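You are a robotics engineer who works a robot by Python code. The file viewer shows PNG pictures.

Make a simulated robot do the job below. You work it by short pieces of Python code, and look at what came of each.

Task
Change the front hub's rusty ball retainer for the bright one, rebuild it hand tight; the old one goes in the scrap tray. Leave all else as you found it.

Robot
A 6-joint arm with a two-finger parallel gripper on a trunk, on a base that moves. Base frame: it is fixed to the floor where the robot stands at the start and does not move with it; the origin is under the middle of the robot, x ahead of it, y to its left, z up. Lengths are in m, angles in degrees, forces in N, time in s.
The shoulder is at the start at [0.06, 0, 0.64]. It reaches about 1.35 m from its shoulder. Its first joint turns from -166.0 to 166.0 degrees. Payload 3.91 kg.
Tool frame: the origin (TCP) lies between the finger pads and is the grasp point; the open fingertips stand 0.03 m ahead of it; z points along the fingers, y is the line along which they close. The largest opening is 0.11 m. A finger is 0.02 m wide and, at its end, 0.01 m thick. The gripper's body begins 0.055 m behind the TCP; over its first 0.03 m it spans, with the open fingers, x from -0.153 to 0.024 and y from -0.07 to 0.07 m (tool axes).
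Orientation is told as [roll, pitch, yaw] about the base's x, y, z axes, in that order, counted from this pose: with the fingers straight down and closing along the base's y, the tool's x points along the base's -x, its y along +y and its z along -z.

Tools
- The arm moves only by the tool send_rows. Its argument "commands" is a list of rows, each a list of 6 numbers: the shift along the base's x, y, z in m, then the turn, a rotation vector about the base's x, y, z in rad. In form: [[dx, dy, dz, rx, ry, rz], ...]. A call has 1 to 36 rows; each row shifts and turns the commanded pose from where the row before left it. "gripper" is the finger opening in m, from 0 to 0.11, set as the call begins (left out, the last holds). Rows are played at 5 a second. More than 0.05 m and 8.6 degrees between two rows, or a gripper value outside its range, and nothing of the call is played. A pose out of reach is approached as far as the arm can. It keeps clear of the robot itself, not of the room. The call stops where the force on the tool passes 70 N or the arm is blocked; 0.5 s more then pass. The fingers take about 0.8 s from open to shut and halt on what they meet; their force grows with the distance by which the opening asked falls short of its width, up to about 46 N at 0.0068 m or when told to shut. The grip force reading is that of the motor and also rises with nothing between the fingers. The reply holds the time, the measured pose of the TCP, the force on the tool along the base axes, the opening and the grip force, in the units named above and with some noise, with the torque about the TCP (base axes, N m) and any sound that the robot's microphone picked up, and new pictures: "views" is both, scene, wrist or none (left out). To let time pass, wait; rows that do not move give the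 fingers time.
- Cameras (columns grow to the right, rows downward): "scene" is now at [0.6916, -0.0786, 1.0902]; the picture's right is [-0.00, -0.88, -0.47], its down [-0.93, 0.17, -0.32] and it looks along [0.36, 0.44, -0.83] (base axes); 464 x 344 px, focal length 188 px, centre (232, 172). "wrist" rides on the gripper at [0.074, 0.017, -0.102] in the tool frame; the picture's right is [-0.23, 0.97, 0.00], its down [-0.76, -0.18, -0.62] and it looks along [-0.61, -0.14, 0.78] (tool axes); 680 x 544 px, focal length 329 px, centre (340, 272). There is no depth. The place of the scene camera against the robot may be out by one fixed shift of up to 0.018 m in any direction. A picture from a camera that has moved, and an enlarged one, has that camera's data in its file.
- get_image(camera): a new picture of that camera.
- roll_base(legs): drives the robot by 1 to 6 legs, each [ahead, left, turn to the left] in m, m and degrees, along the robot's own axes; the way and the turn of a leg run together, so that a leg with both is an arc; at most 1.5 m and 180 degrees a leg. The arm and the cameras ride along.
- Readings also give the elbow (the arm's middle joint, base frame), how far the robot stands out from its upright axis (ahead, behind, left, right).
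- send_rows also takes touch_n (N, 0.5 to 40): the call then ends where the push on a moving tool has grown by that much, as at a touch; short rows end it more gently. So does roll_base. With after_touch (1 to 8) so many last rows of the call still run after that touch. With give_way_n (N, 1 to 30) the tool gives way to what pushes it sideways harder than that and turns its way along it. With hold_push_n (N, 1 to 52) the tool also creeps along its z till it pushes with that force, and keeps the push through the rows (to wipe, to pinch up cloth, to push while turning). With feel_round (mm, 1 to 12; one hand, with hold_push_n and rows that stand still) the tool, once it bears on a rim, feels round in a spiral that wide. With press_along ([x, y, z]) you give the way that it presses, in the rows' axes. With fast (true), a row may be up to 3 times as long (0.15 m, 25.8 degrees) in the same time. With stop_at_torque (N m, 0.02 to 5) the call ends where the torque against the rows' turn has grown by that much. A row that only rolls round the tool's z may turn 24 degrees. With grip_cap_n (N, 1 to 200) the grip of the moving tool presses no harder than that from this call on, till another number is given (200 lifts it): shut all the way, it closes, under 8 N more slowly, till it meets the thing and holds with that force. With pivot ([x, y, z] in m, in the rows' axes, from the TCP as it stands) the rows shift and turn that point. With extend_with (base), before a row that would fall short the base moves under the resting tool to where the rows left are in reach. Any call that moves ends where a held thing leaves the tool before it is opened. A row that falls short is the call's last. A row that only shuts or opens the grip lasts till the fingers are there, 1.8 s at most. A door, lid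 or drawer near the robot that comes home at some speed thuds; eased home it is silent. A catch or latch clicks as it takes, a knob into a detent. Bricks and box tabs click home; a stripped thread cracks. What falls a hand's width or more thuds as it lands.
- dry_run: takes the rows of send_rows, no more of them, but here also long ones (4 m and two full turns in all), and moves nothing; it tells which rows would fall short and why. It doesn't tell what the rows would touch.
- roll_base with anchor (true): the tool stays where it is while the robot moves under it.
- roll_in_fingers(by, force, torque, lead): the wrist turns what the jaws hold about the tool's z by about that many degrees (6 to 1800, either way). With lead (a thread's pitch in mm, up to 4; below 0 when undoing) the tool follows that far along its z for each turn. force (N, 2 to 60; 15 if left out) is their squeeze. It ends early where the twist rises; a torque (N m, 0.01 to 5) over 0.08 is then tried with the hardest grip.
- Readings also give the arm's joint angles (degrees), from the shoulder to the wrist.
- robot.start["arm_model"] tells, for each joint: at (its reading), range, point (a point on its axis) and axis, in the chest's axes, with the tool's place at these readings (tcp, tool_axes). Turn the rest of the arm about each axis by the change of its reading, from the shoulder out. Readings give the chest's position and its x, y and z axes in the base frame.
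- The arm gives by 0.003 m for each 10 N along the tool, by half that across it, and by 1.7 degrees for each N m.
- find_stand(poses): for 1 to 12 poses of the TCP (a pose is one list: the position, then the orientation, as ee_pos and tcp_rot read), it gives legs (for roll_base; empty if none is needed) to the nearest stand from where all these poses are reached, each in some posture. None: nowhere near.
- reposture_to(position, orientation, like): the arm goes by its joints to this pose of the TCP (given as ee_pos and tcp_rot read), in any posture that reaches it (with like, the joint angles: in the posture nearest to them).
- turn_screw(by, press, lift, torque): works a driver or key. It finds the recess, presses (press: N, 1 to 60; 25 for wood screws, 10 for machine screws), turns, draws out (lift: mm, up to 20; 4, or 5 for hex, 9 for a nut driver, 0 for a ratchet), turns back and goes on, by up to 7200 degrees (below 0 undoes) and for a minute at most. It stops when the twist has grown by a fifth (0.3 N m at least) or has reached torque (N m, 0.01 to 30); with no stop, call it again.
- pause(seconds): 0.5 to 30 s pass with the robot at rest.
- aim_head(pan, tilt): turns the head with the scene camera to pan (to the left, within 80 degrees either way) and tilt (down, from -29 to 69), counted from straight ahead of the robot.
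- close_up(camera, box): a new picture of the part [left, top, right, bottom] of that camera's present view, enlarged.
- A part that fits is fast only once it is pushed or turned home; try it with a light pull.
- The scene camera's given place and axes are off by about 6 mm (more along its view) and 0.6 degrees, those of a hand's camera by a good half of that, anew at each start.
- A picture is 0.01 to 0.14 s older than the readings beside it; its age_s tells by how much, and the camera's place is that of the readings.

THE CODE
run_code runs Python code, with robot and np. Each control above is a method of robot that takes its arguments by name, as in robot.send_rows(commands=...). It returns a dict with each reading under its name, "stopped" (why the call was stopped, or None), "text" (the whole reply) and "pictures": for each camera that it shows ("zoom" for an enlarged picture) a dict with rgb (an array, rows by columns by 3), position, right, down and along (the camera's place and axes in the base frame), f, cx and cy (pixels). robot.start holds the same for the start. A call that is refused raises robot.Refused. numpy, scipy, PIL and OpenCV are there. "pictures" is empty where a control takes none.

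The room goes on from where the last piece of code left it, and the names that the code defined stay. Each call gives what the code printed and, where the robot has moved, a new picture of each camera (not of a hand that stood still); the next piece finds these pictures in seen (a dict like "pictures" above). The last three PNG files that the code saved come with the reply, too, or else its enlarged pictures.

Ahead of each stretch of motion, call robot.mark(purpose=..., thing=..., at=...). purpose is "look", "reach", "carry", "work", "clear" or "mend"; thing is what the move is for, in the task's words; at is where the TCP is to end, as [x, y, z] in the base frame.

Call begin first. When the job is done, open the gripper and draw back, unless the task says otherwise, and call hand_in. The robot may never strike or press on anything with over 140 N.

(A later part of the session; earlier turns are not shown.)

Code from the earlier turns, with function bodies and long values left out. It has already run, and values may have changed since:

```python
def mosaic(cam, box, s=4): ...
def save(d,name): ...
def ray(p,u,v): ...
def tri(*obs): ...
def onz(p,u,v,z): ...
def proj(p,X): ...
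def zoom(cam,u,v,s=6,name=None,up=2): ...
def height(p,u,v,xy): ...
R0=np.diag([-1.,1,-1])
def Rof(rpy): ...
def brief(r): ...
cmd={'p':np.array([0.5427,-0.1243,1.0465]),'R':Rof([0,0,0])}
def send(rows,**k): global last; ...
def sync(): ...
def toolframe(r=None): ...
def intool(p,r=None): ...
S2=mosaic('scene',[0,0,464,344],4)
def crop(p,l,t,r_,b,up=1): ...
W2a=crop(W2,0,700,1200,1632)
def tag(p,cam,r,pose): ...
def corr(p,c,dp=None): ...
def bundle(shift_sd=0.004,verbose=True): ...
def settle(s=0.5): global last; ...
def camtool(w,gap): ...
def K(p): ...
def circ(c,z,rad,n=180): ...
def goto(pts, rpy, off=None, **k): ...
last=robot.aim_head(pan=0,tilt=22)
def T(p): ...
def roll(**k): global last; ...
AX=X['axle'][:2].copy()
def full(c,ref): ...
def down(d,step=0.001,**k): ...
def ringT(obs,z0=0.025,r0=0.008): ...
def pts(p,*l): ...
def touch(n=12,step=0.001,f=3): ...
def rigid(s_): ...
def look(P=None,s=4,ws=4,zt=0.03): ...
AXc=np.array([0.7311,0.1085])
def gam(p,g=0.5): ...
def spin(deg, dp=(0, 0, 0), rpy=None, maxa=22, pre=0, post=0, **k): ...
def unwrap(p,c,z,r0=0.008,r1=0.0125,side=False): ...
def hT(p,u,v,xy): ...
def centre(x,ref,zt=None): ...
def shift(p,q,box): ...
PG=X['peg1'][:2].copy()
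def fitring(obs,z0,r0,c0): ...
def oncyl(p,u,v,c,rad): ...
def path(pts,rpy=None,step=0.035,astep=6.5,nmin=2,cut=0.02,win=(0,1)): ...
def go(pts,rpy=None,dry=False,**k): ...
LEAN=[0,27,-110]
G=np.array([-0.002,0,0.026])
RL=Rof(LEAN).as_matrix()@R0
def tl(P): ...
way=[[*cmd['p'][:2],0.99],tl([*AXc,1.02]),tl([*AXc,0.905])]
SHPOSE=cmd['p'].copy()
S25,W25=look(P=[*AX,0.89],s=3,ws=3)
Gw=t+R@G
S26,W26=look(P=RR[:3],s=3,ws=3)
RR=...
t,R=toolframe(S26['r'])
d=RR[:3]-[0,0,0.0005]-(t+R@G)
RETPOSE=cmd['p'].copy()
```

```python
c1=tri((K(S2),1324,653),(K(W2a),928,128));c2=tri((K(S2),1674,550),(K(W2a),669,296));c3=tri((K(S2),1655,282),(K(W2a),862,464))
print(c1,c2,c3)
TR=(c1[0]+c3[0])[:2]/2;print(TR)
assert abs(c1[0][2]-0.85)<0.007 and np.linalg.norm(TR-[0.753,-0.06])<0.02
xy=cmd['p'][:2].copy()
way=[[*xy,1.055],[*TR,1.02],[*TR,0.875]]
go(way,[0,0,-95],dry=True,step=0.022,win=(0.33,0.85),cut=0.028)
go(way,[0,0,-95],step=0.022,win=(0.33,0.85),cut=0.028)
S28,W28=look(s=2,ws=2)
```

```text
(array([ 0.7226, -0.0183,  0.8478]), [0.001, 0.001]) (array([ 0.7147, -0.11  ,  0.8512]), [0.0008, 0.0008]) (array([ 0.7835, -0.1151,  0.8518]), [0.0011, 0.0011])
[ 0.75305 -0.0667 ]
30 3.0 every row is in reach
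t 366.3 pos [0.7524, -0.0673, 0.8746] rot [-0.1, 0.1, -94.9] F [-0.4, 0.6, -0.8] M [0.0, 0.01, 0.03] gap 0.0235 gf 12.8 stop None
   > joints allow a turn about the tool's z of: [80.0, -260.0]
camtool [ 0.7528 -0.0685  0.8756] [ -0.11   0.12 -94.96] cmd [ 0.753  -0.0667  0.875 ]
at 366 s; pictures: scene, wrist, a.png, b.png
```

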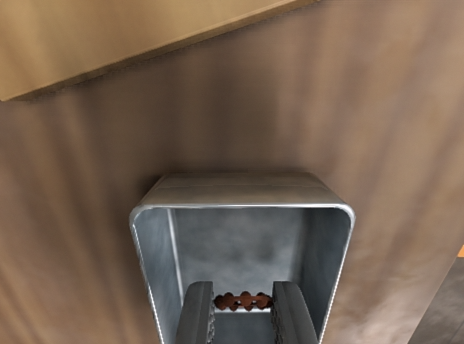

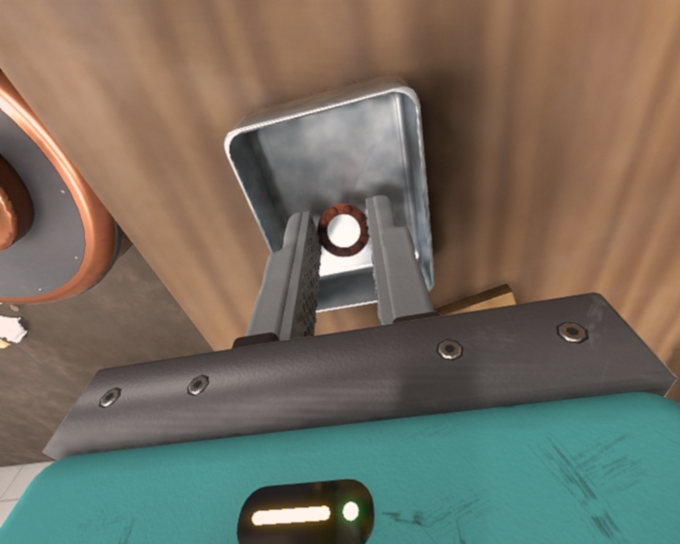

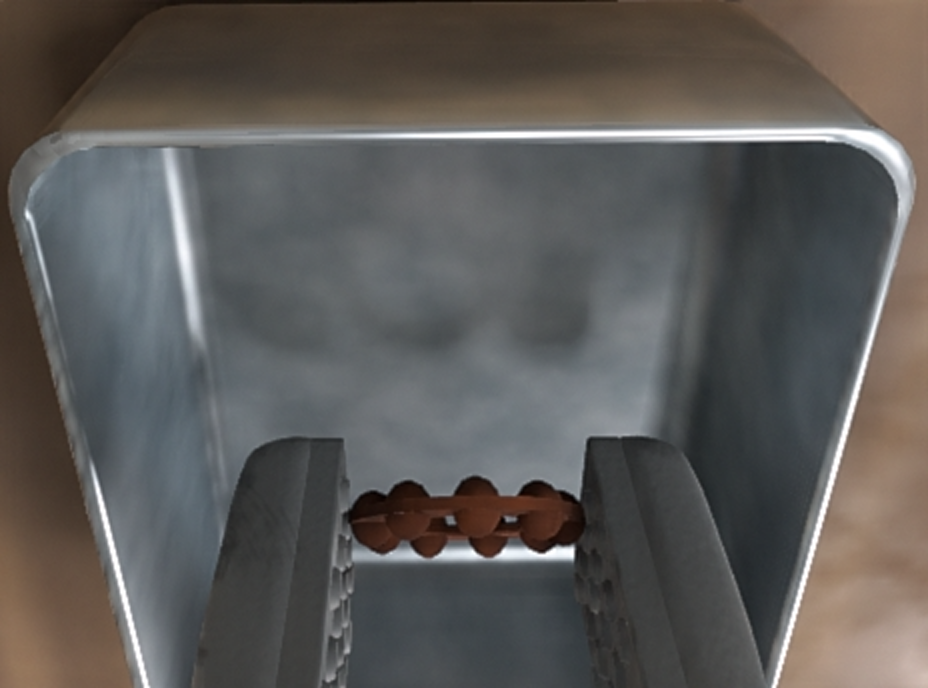

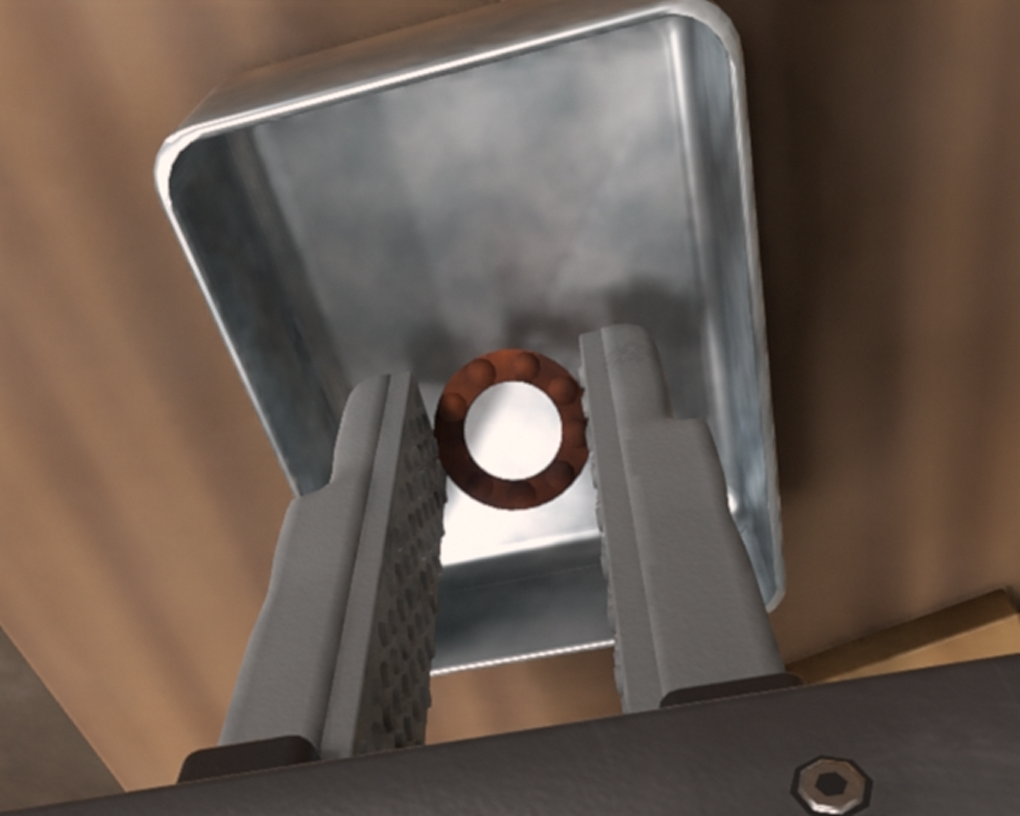

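```python
r=send([[0,0,-0.004,0,0,0]]*3+[[0,0,-0.002,0,0,0]]*2+[[0,0,-0.0012,0,0,0]]*2,touch_n=3)
if r['stopped']: cmd['p'][2]=r['ee_pos'][2]
robot.mark(purpose='clear',thing='rusty ball retainer',at=[*TR,0.93])
send([[0]*6],gripper=0.034)
S29,W29=look(s=2,ws=2);save(W29,'c.png')
BP=np.array([0.7383,-0.4047,0.8405])
robot.mark(purpose='reach',thing='bright ball retainer',at=list(tl(BP)))
way=[[*TR,0.97],[0.745,-0.29,0.97],tl([*BP[:2],0.90]),tl([*BP[:2],0.862])]
go(way,LEAN,step=0.028,win=(0.15,0.85),cut=0.035)
S30,W30=look(P=BP,s=3,ws=3)
```

```text
t 368.0 pos [0.7531, -0.0691, 0.8572] rot [-0.1, 0.0, -94.9] F [-0.3, -0.2, 3.2] M [0.0, 0.02, 0.01] gap 0.0235 gf 13.1 stop None
   > joints allow a turn about the tool's z of: [80.0, -260.0]
t 368.6 pos [0.7527, -0.0678, 0.856] rot [-0.1, 0.1, -94.9] F [0.2, 0.1, 0.9] M [0.04, 0.01, -0.01] gap 0.0335 gf 0.0 stop None
   > mean force: [0.25, -0.08, 0.99]
   > joints allow a turn about the tool's z of: [80.0, -260.0]
camtool [ 0.752  -0.0667  0.8563] [ -0.1    0.29 -94.94] cmd [ 0.753  -0.0667  0.8566]
t 374.8 pos [0.7337, -0.4167, 0.8862] rot [-0.3, 27.0, -110.1] F [-0.6, -0.1, 0.2] M [-0.03, 0.02, -0.02] gap 0.0335 gf 0.0 stop None
   > joints allow a turn about the tool's z of: [100.0, -240.0]
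camtool [ 0.7336 -0.415   0.8861] [  -0.44   27.11 -110.13] cmd [ 0.7349 -0.4141  0.8861]
at 375 s; pictures: scene, wrist, c.png, a.png, b.png
```

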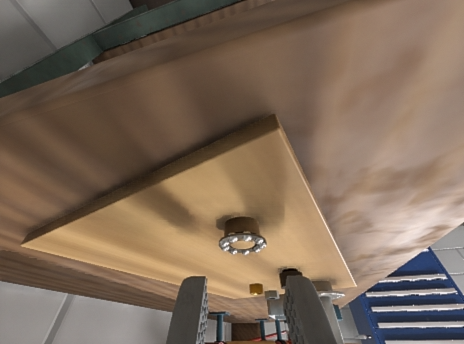

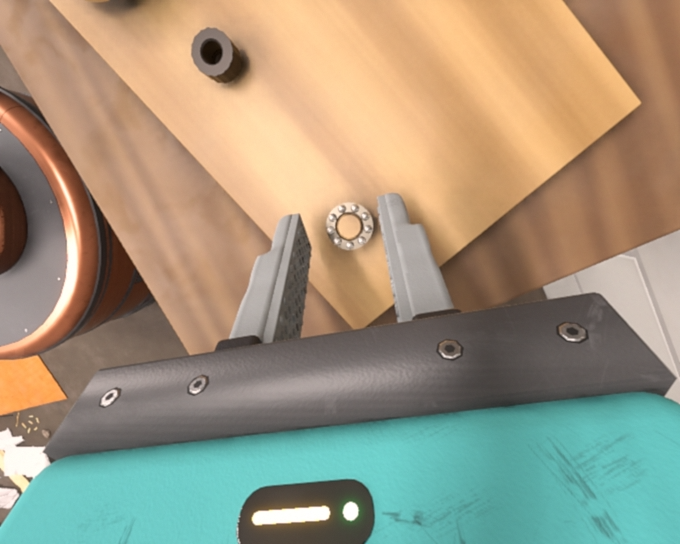

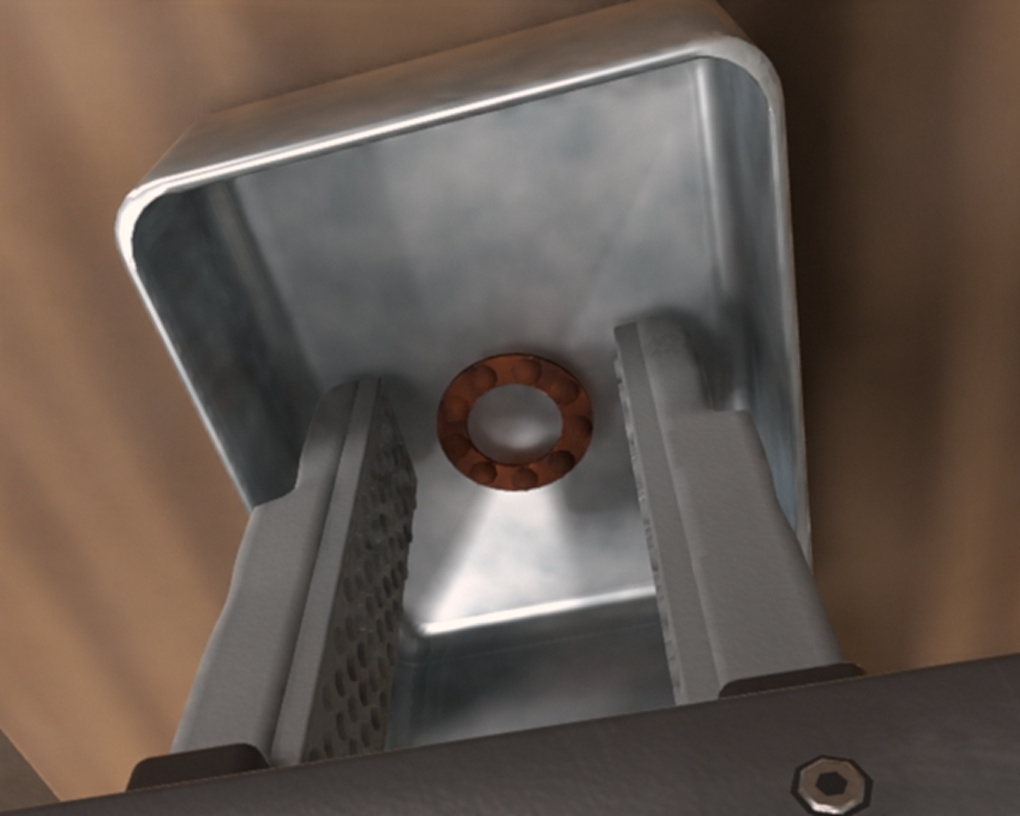

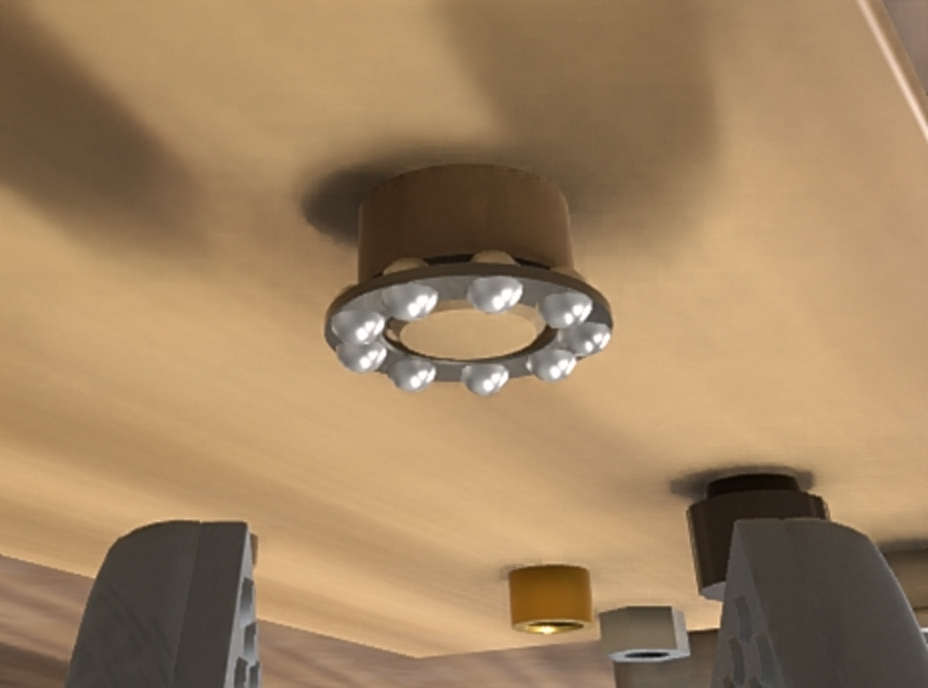

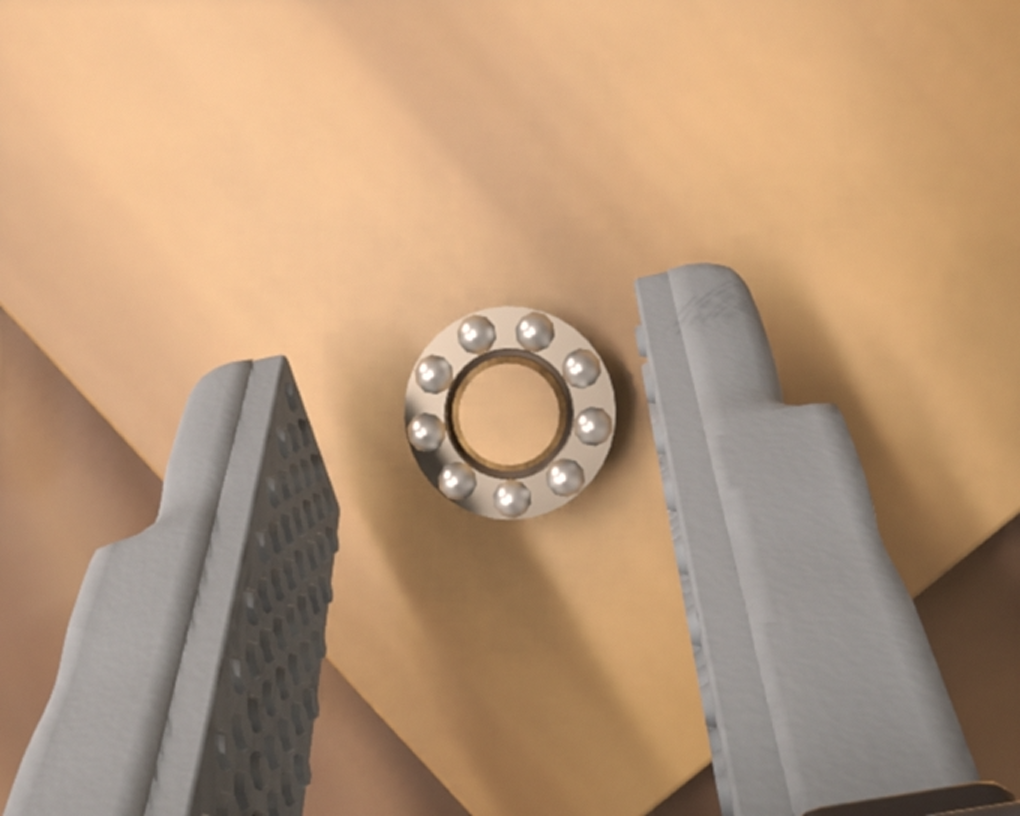

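```python
RR=fitring(pts(S30,(323,331),(615,326),(470,275),(450,381))+pts(W30,(510,306),(616,412),(510,520),(404,412),(585,337),(585,488),(436,337),(436,488)),0.84,0.012,BP)
t,R=toolframe(S30['r']);d=RR[:3]-[0,0,0.0005]-(t+R@G);print(d)
assert np.abs(d[:2]).max()<0.004
go([cmd['p']+d],[0.2,27,-110],step=0.009,touch_n=5)
S31,W31=look(s=3,ws=3,zt=0.026)
```

```text
base [ 0.7377 -0.4053  0.8398  0.0122] tool mm [-11.73   0.92  46.  ] res 0.18
[ 0.00087704  0.00016869 -0.02274257]
t 376.4 pos [0.7344, -0.4143, 0.8636] rot [-0.3, 27.0, -110.1] F [-0.4, -0.2, -0.5] M [-0.02, -0.01, 0.01] gap 0.0335 gf 0.0 stop None
   > joints allow a turn about the tool's z of: [100.0, -230.0]
camtool [ 0.7361 -0.4159  0.8639] [  -0.36   27.19 -110.06] cmd [ 0.7357 -0.4139  0.8633]
at 376 s; pictures: scene, wrist, a.png, b.png
```

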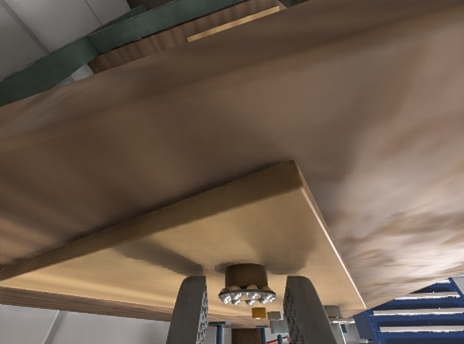

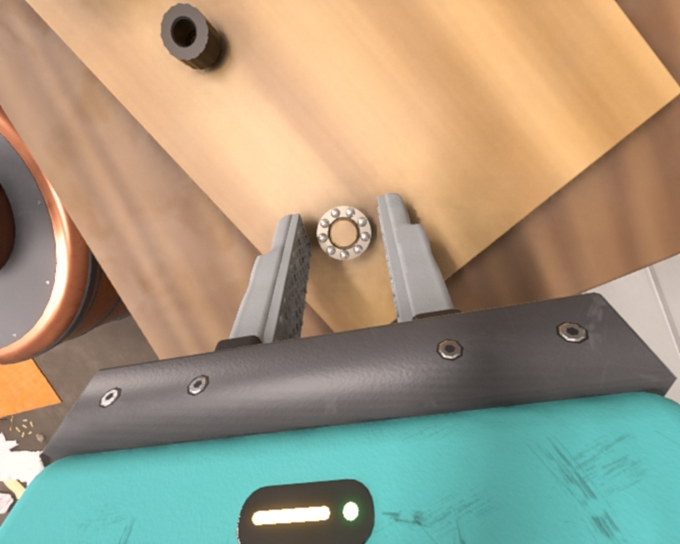

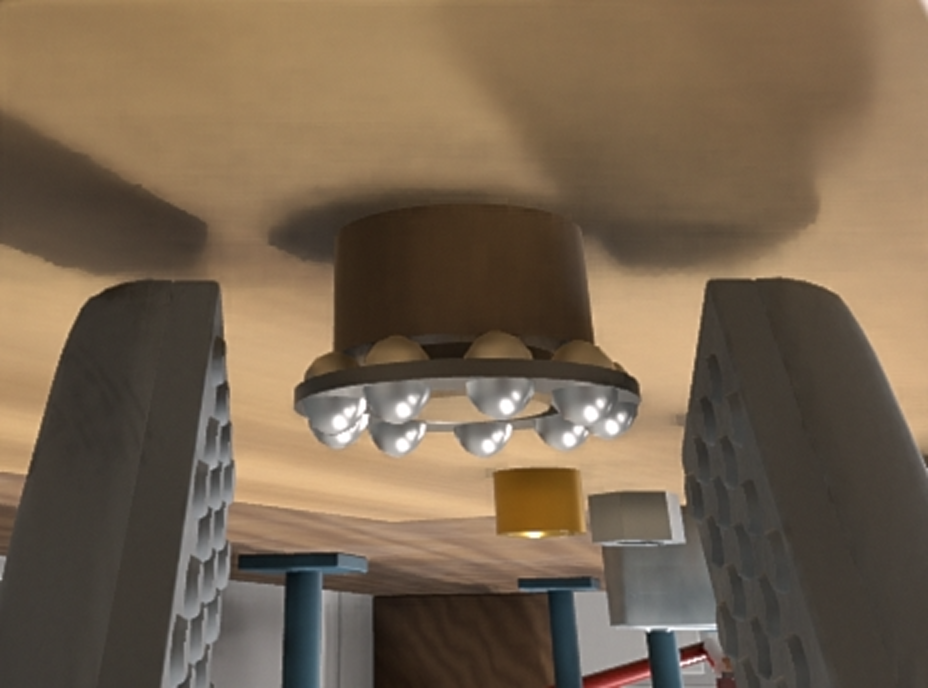

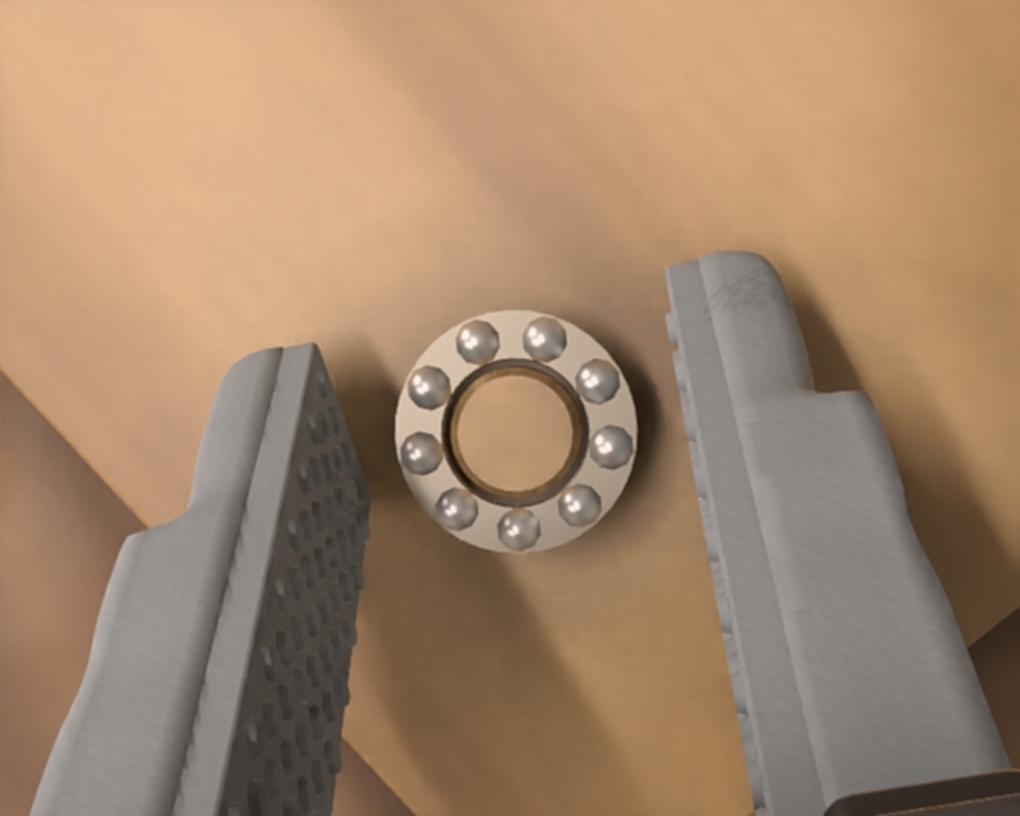

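```python
RR=fitring(pts(S31,(294,406),(640,398),(465,376))+pts(W31,(516,309),(637,431),(516,553),(395,431),(602,345),(602,517),(430,345),(430,517)),0.84,0.012,BP)
send([[0]*6]*3,gripper=0.0,grip_cap_n=15)
assert 0.022<last['finger_gap']<0.025
robot.mark(purpose='carry',thing='bright ball retainer',at=list(RETPOSE))
xy=cmd['p'][:2].copy()
go([[*xy,0.965],[0.732,-0.1,1.035],[*RETPOSE[:2],1.04],[*RETPOSE[:2],1.012]],step=0.028,cut=0.03)
S32,W32=look(s=3,ws=4,zt=0.03)
```

```text
base [ 0.7391 -0.4071  0.8401  0.0122] tool mm [-2.6  -0.07 25.43] res 0.15
t 377.9 pos [0.7353, -0.4149, 0.8638] rot [-0.3, 27.1, -110.1] F [0.0, -0.9, -0.4] M [0.0, 0.0, -0.03] gap 0.0236 gf 13.0 stop None
   > mean force: [-0.04, 0.09, -0.02]
   > joints allow a turn about the tool's z of: [100.0, -230.0]
t 385.7 pos [0.7269, 0.1008, 1.013] rot [-0.3, 27.0, -110.1] F [0.0, 0.0, -0.5] M [0.02, 0.03, 0.02] gap 0.0236 gf 12.7 stop None
   > joints allow a turn about the tool's z of: [60.0, -270.0]
camtool [0.7268 0.1012 1.0123] [  -0.41   27.27 -110.11] cmd [0.7283 0.1001 1.012 ]
at 386 s; pictures: scene, wrist, a.png, b.png
```

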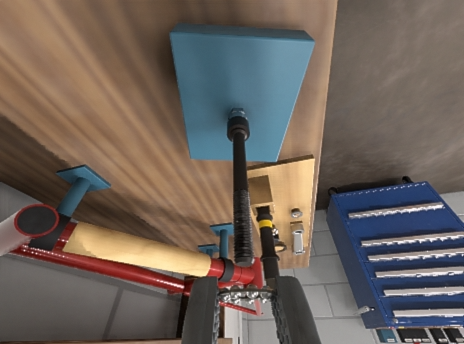

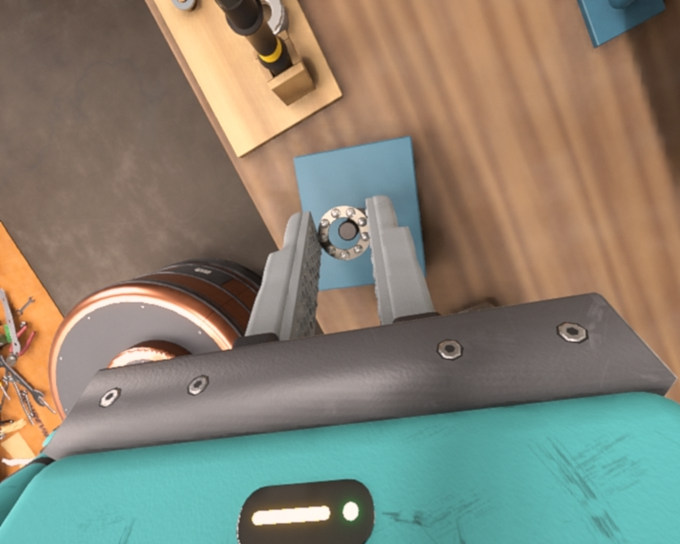

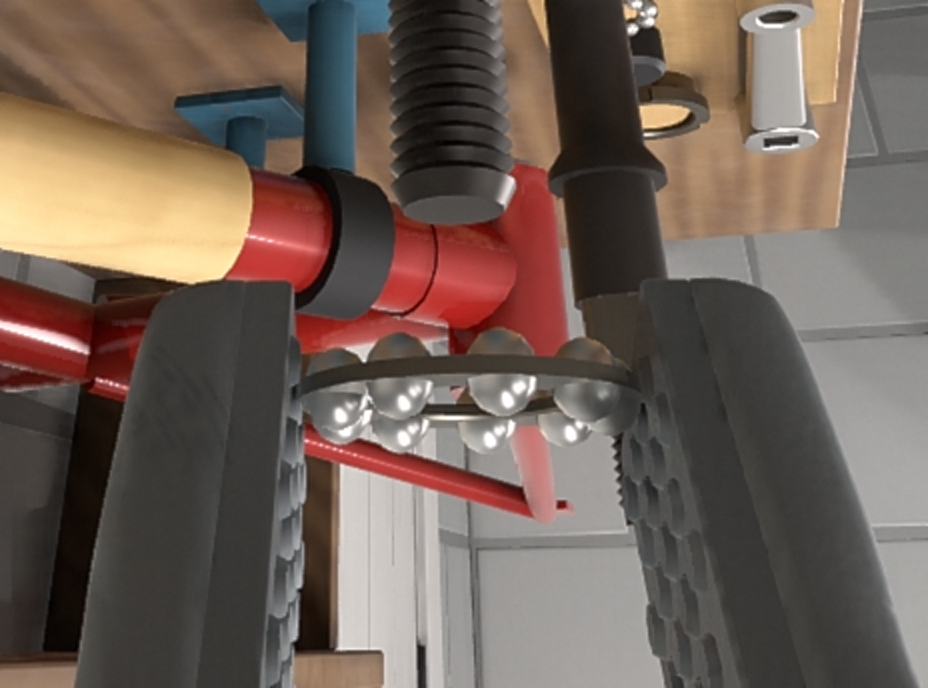

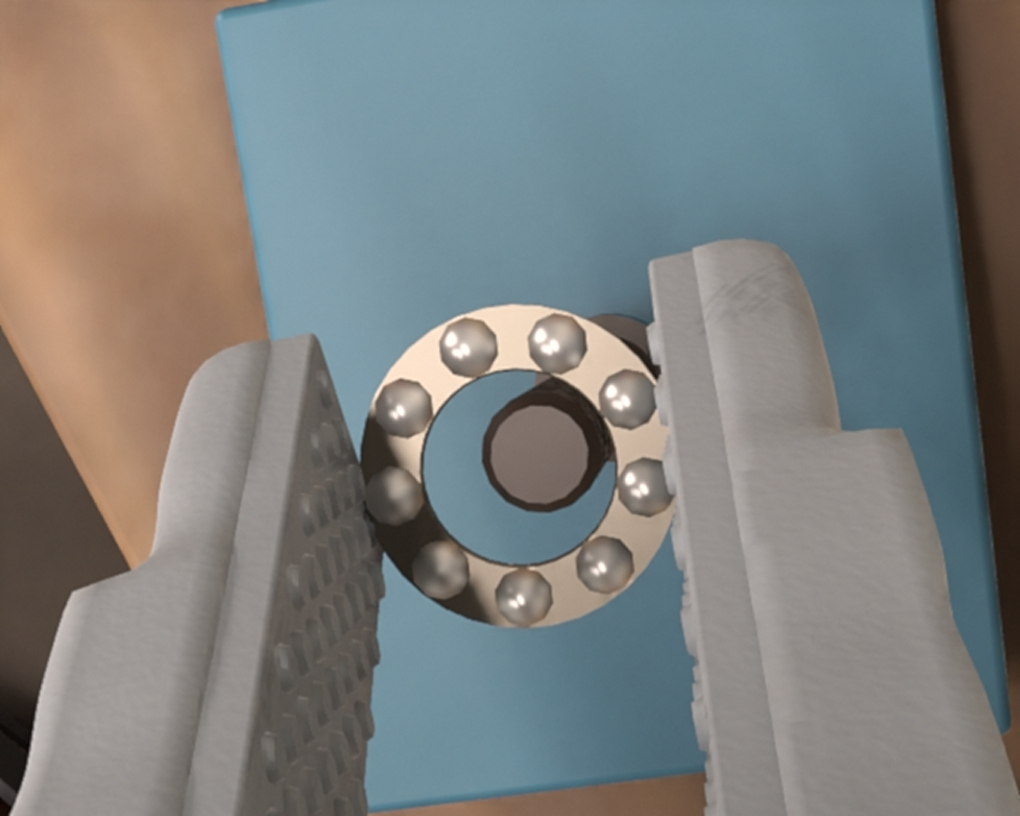

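```python
RR=fitring(pts(S32,(298,402),(643,397),(470,372))+pts(W32,(520,304),(359,466),(520,628),(406,352),(634,352),(634,581),(406,581)),0.988,0.012,AX)
a=tri((K(S32),453,209),(K(W32),539,454));print(a)
t,R=toolframe(S32['r']);GB=R.T@(RR[:3]-t)
d=a[0]-RR[:3];print(d);assert np.abs(d[:2]).max()<0.003
xy=cmd['p'][:2]+d[:2]
go([[*xy,cmd['p'][2]-0.007],[*xy,0.9135]],step=0.008,cut=0.004,touch_n=5)
S33,W33=look(s=3,ws=4,zt=0.03)
save(gam(S33,.7),'a.png');save(gam(W33,.7),'b.png')
```

```text
base [0.7298 0.1099 0.9883 0.0122] tool mm [-2.800e+00  1.000e-02  2.557e+01] res 0.13
(array([0.7302, 0.1097, 0.9756]), [0.0, 0.0])
[ 0.00043668 -0.0002192  -0.01267697]
t 390.6 pos [0.7279, 0.1003, 0.9132] rot [-0.3, 27.0, -110.1] F [-0.1, -0.3, -0.3] M [0.0, 0.02, -0.02] gap 0.0236 gf 12.8 stop None
   > joints allow a turn about the tool's z of: [70.0, -270.0]
camtool [0.7287 0.0993 0.915 ] [  -0.19   27.28 -109.92] cmd [0.7287 0.0999 0.9135]
at 391 s; pictures: scene, wrist, a.png, b.png
```

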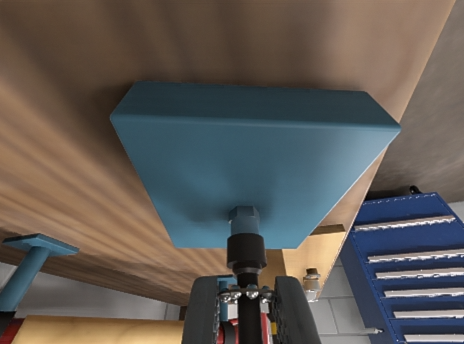

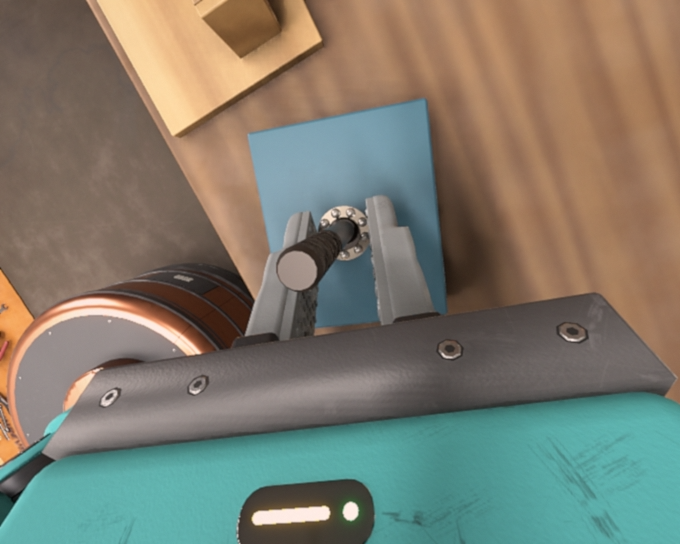

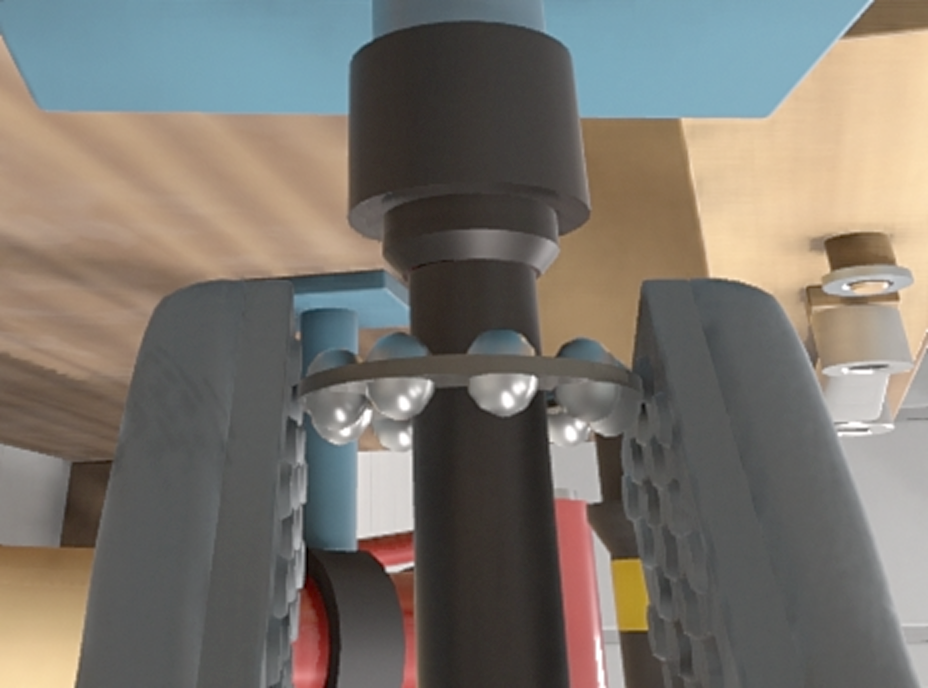

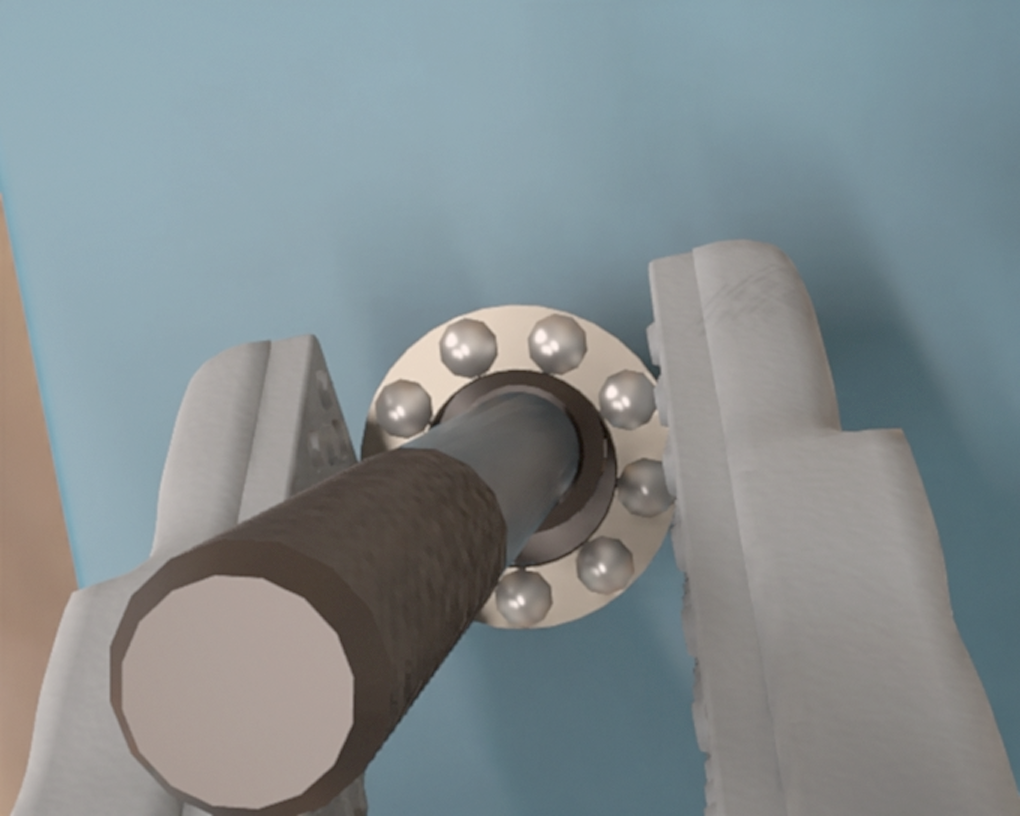

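```python
NO=fitring(pts(S33,(383,253),(559,249),(470,229))+pts(W33,(606,450),(540,531),(585,505)),0.881,0.0065,AX)
t,R=toolframe(S33['r']);c=t+R@GB;print('retainer',c.round(4),'axle top',onz(K(W33),238,692,NO[2]+0.0962))
d=NO[:3]-c;print(d);assert np.abs(d[:2]).max()<0.002
r=send([[d[0],d[1],-0.002,0,0,0],[0,0,-0.002,0,0,0]]+[[0,0,-0.001,0,0,0]]*9,touch_n=3)
if r['stopped']: cmd['p'][2]=r['ee_pos'][2]
S34,W34=look(s=3,ws=4,zt=0.03)
save(gam(S34,.7),'a.png');save(gam(W34,.7),'b.png')
```

```text
base [0.7314 0.109  0.8812 0.0068] tool mm [-6.57 -0.62 34.63] res 0.12
retainer [0.7318 0.108  0.891 ] axle top [0.7315 0.1091 0.9774]
[-0.00034833  0.00097602 -0.00978027]
t 393.1 pos [0.7269, 0.1005, 0.905] rot [-0.2, 27.0, -110.1] F [-1.0, -0.9, 0.3] M [0.03, -0.01, -0.03] gap 0.0236 gf 13.4 stop stopped in row 10: the force on the tool changed by as much as was asked; the commanded pose now lies on the row's line, as far along as the tool got
   > joints allow a turn about the tool's z of: [70.0, -270.0]
   > stopped in row 10: the force on the tool changed by as much as was asked; the commanded pose now lies on the row's line, as far along as the tool got
camtool [0.7269 0.1003 0.9061] [  -0.23   27.33 -110.07] cmd [0.7284 0.1009 0.905 ]
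at 393 s; pictures: scene, wrist, a.png, b.png
```

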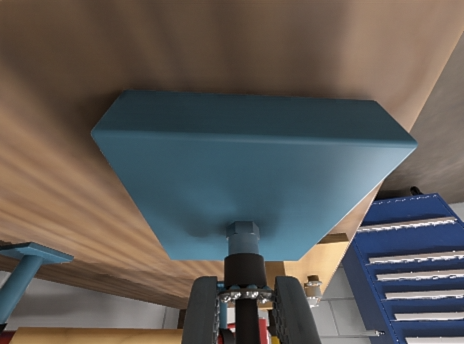

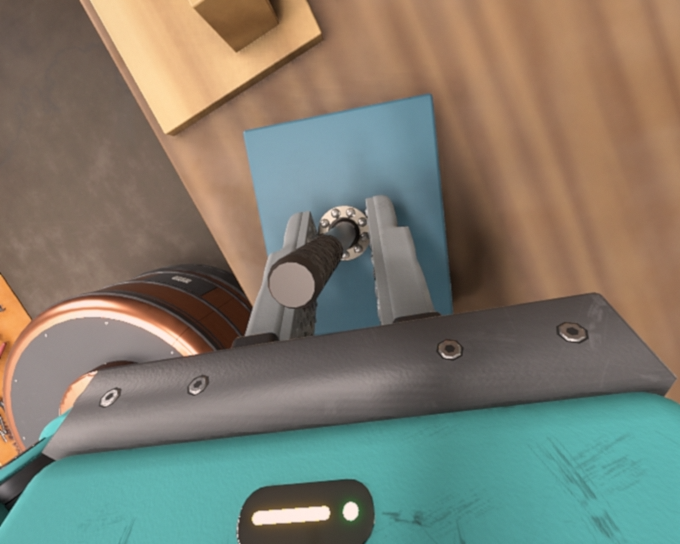

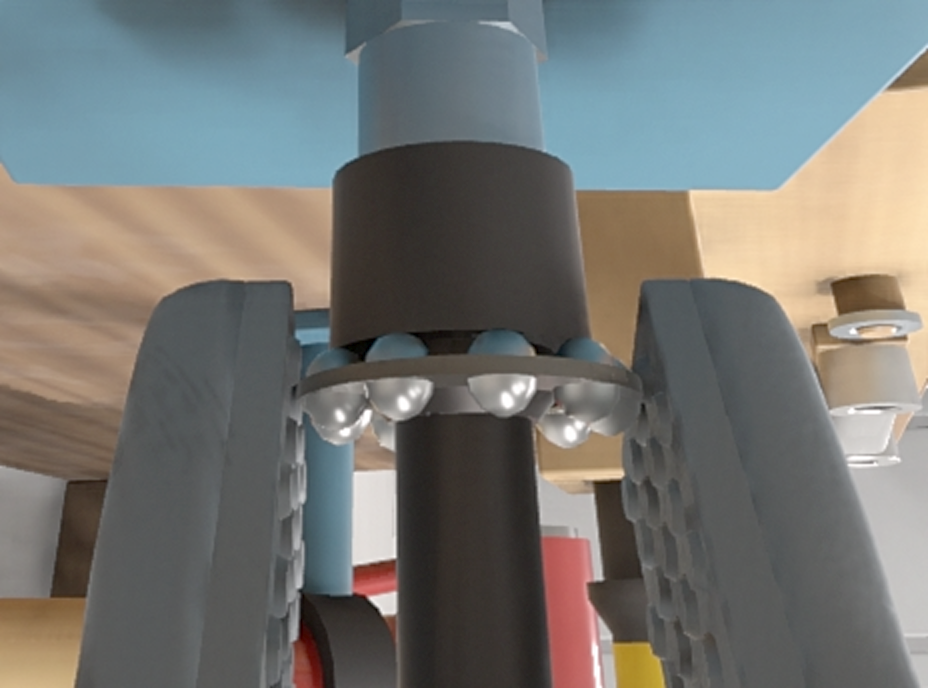

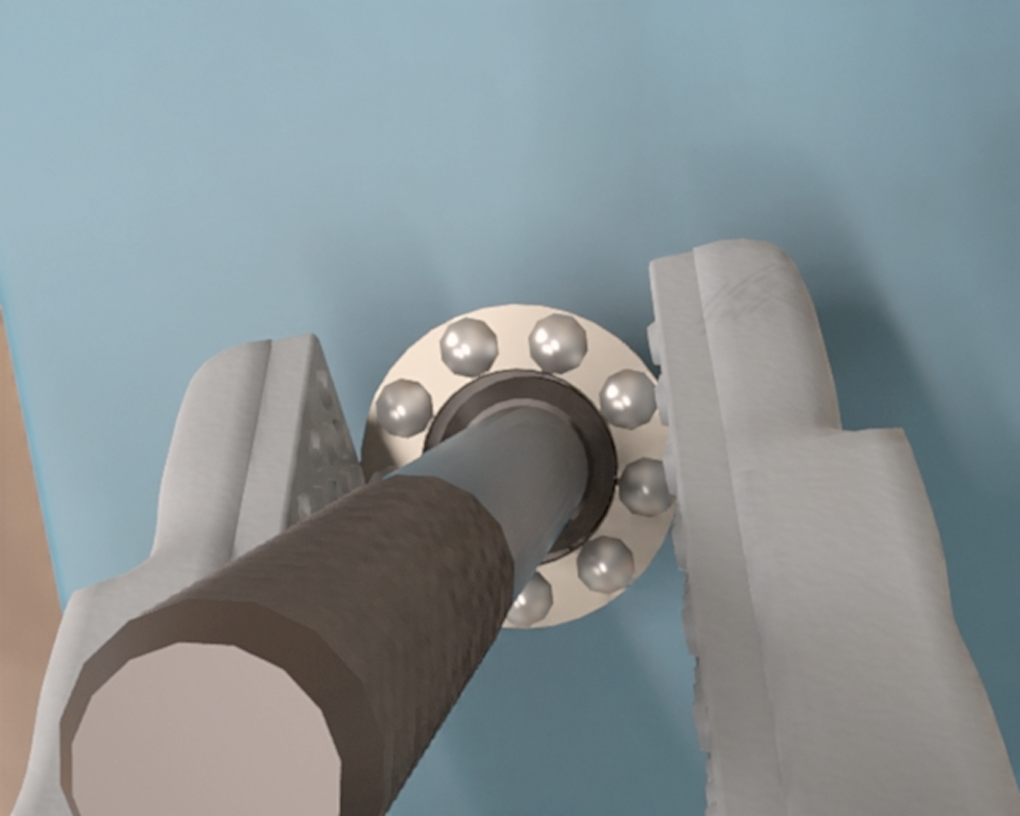

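```python
robot.mark(purpose='clear',thing='bright ball retainer',at=list(cmd['p']+[-0.017,-0.047,0.06]))
send([[0]*6],gripper=0.042)
S35,W35=look(s=3,ws=4,zt=0.03);save(gam(S35,.7),'c.png')
robot.mark(purpose='reach',thing='front hub shell',at=[*SHPOSE[:2],0.92])
way=[cmd['p']+[-0.024,-0.066,0.075],[*SHPOSE[:2],0.985],[*SHPOSE[:2],0.9215]]
go(way,[0,0,0],step=0.028,astep=8,win=(0.17,0.85),cut=0.035)
S36,W36=look(s=3)
save(gam(S36,.7),'a.png');save(gam(W36,.7),'b.png')
```

```text
t 393.6 pos [0.7269, 0.101, 0.9046] rot [-0.3, 27.0, -110.1] F [-0.1, 0.4, -0.2] M [0.02, -0.02, -0.01] gap 0.0416 gf 0.1 stop None
   > mean force: [0.46, -0.03, 0.23]
   > joints allow a turn about the tool's z of: [70.0, -270.0]
camtool [0.7269 0.1008 0.9057] [  -0.29   27.29 -110.1 ] cmd [0.7284 0.1009 0.905 ]
t 401.1 pos [0.7025, -0.2271, 0.923] rot [-0.2, 0.3, -0.1] F [0.6, 1.2, -0.2] M [-0.02, 0.03, 0.01] gap 0.0416 gf 0.1 stop None
   > joints allow a turn about the tool's z of: [190.0, -150.0]
camtool [ 0.7028 -0.2268  0.9227] [-0.22  0.44 -0.12] cmd [ 0.7037 -0.2271  0.9215]
at 401 s; pictures: scene, wrist, c.png, a.png, b.png
```

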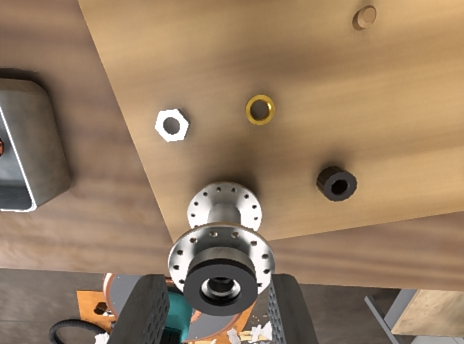

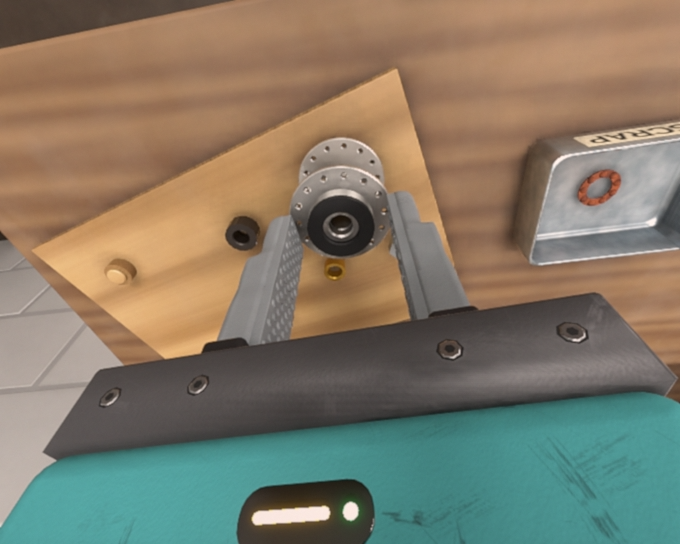

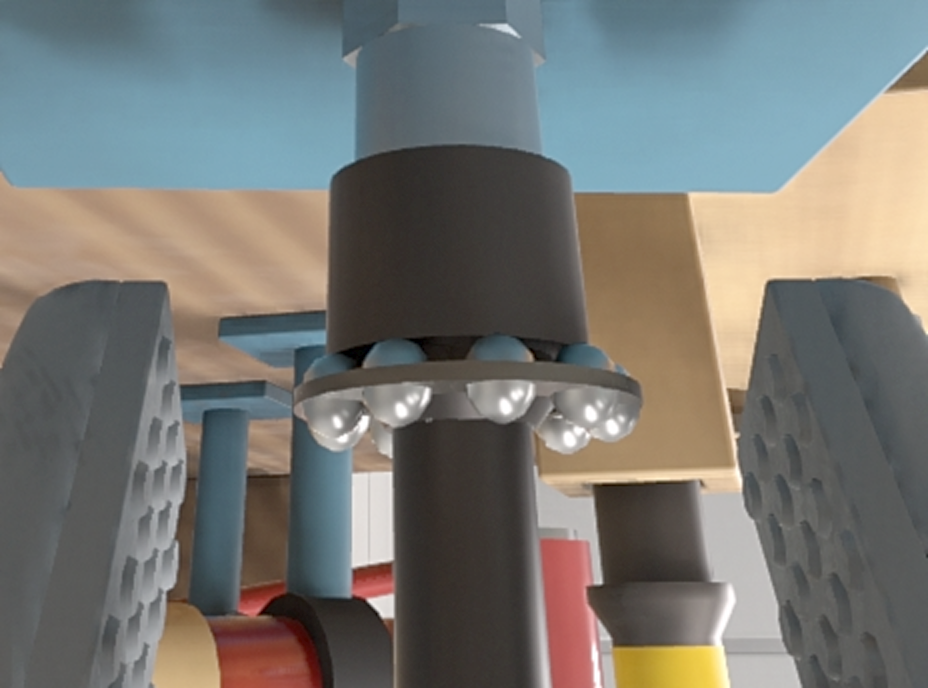

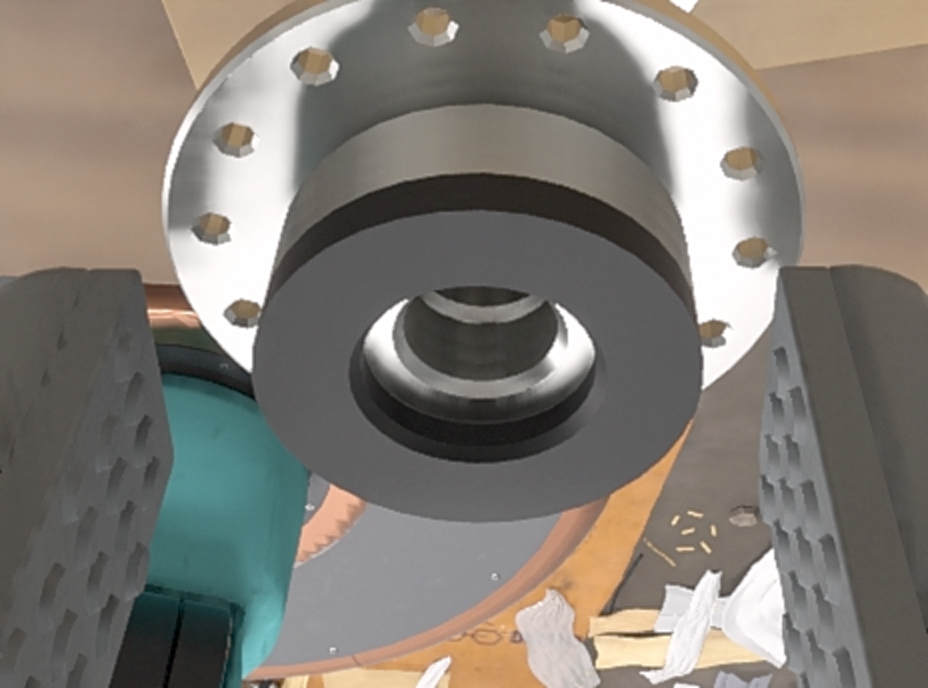

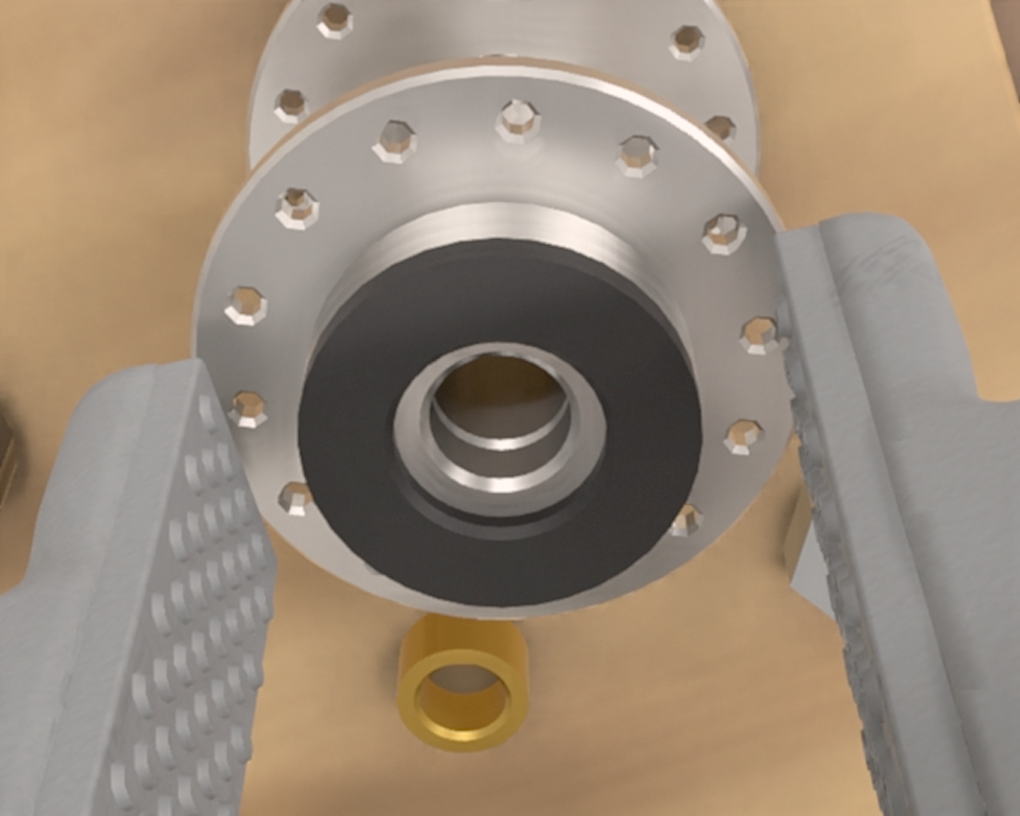

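```python
x=ringT(pts(S36,(482,210),(253,370),(703,370),(475,522),(310,473),(640,478))+pts(W36,(500,254),(299,430),(702,430),(500,606),(360,558),(640,558)),0.028,0.015)
o=centre(x,S36,0.025);print(o);assert abs(o[2])<0.005
go([cmd['p']+o],[0.2,-0.35,0],step=0.004)
send([[0]*6]*2,gripper=0.0,grip_cap_n=35)
assert 0.029<last['finger_gap']<0.031
robot.mark(purpose='carry',thing='front hub shell',at=[*AX,0.968])
xy=cmd['p'][:2].copy()
go([[*xy,1.03],[0.72,-0.03,1.10],[*AXc,1.10],[*AXc,1.082]],[0.15,-0.15,110],step=0.026,win=(0.08,0.9),cut=0.03)
S37,W37=look(P=[*AX,0.94],s=2.5,ws=3)
save(gam(S37,.7),'a.png');save(gam(W37,.7),'b.png')
```

```text
tool mm [-1.58 -1.13 27.96 15.43] base off [  1.37  -1.24 -27.97] base [ 0.7041 -0.2281  0.8947] res 0.21
[ 0.00157912 -0.00113783 -0.00296297]
t 402.0 pos [0.7034, -0.2282, 0.9179] rot [-0.1, -0.1, -0.1] F [-0.3, -0.2, 0.0] M [0.03, -0.02, 0.0] gap 0.0416 gf 0.0 stop None
   > joints allow a turn about the tool's z of: [190.0, -150.0]
t 403.0 pos [0.7031, -0.2278, 0.9175] rot [0.0, 0.0, -0.1] F [-0.1, 0.3, -0.1] M [0.01, -0.01, -0.04] gap 0.0296 gf 31.3 stop None
   > mean force: [0.22, 0.06, 0.2]
   > joints allow a turn about the tool's z of: [190.0, -150.0]
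t 410.3 pos [0.7306, 0.1092, 1.0805] rot [0.0, -0.2, 110.1] F [0.1, -0.2, -1.2] M [0.0, -0.04, -0.02] gap 0.0296 gf 31.6 stop None
   > joints allow a turn about the tool's z of: [270.0, -70.0]
camtool [0.7298 0.1099 1.0818] [ 1.0000e-01 -4.0000e-02  1.1013e+02] cmd [0.7311 0.1085 1.082 ]
at 410 s; pictures: scene, wrist, a.png, b.png
```

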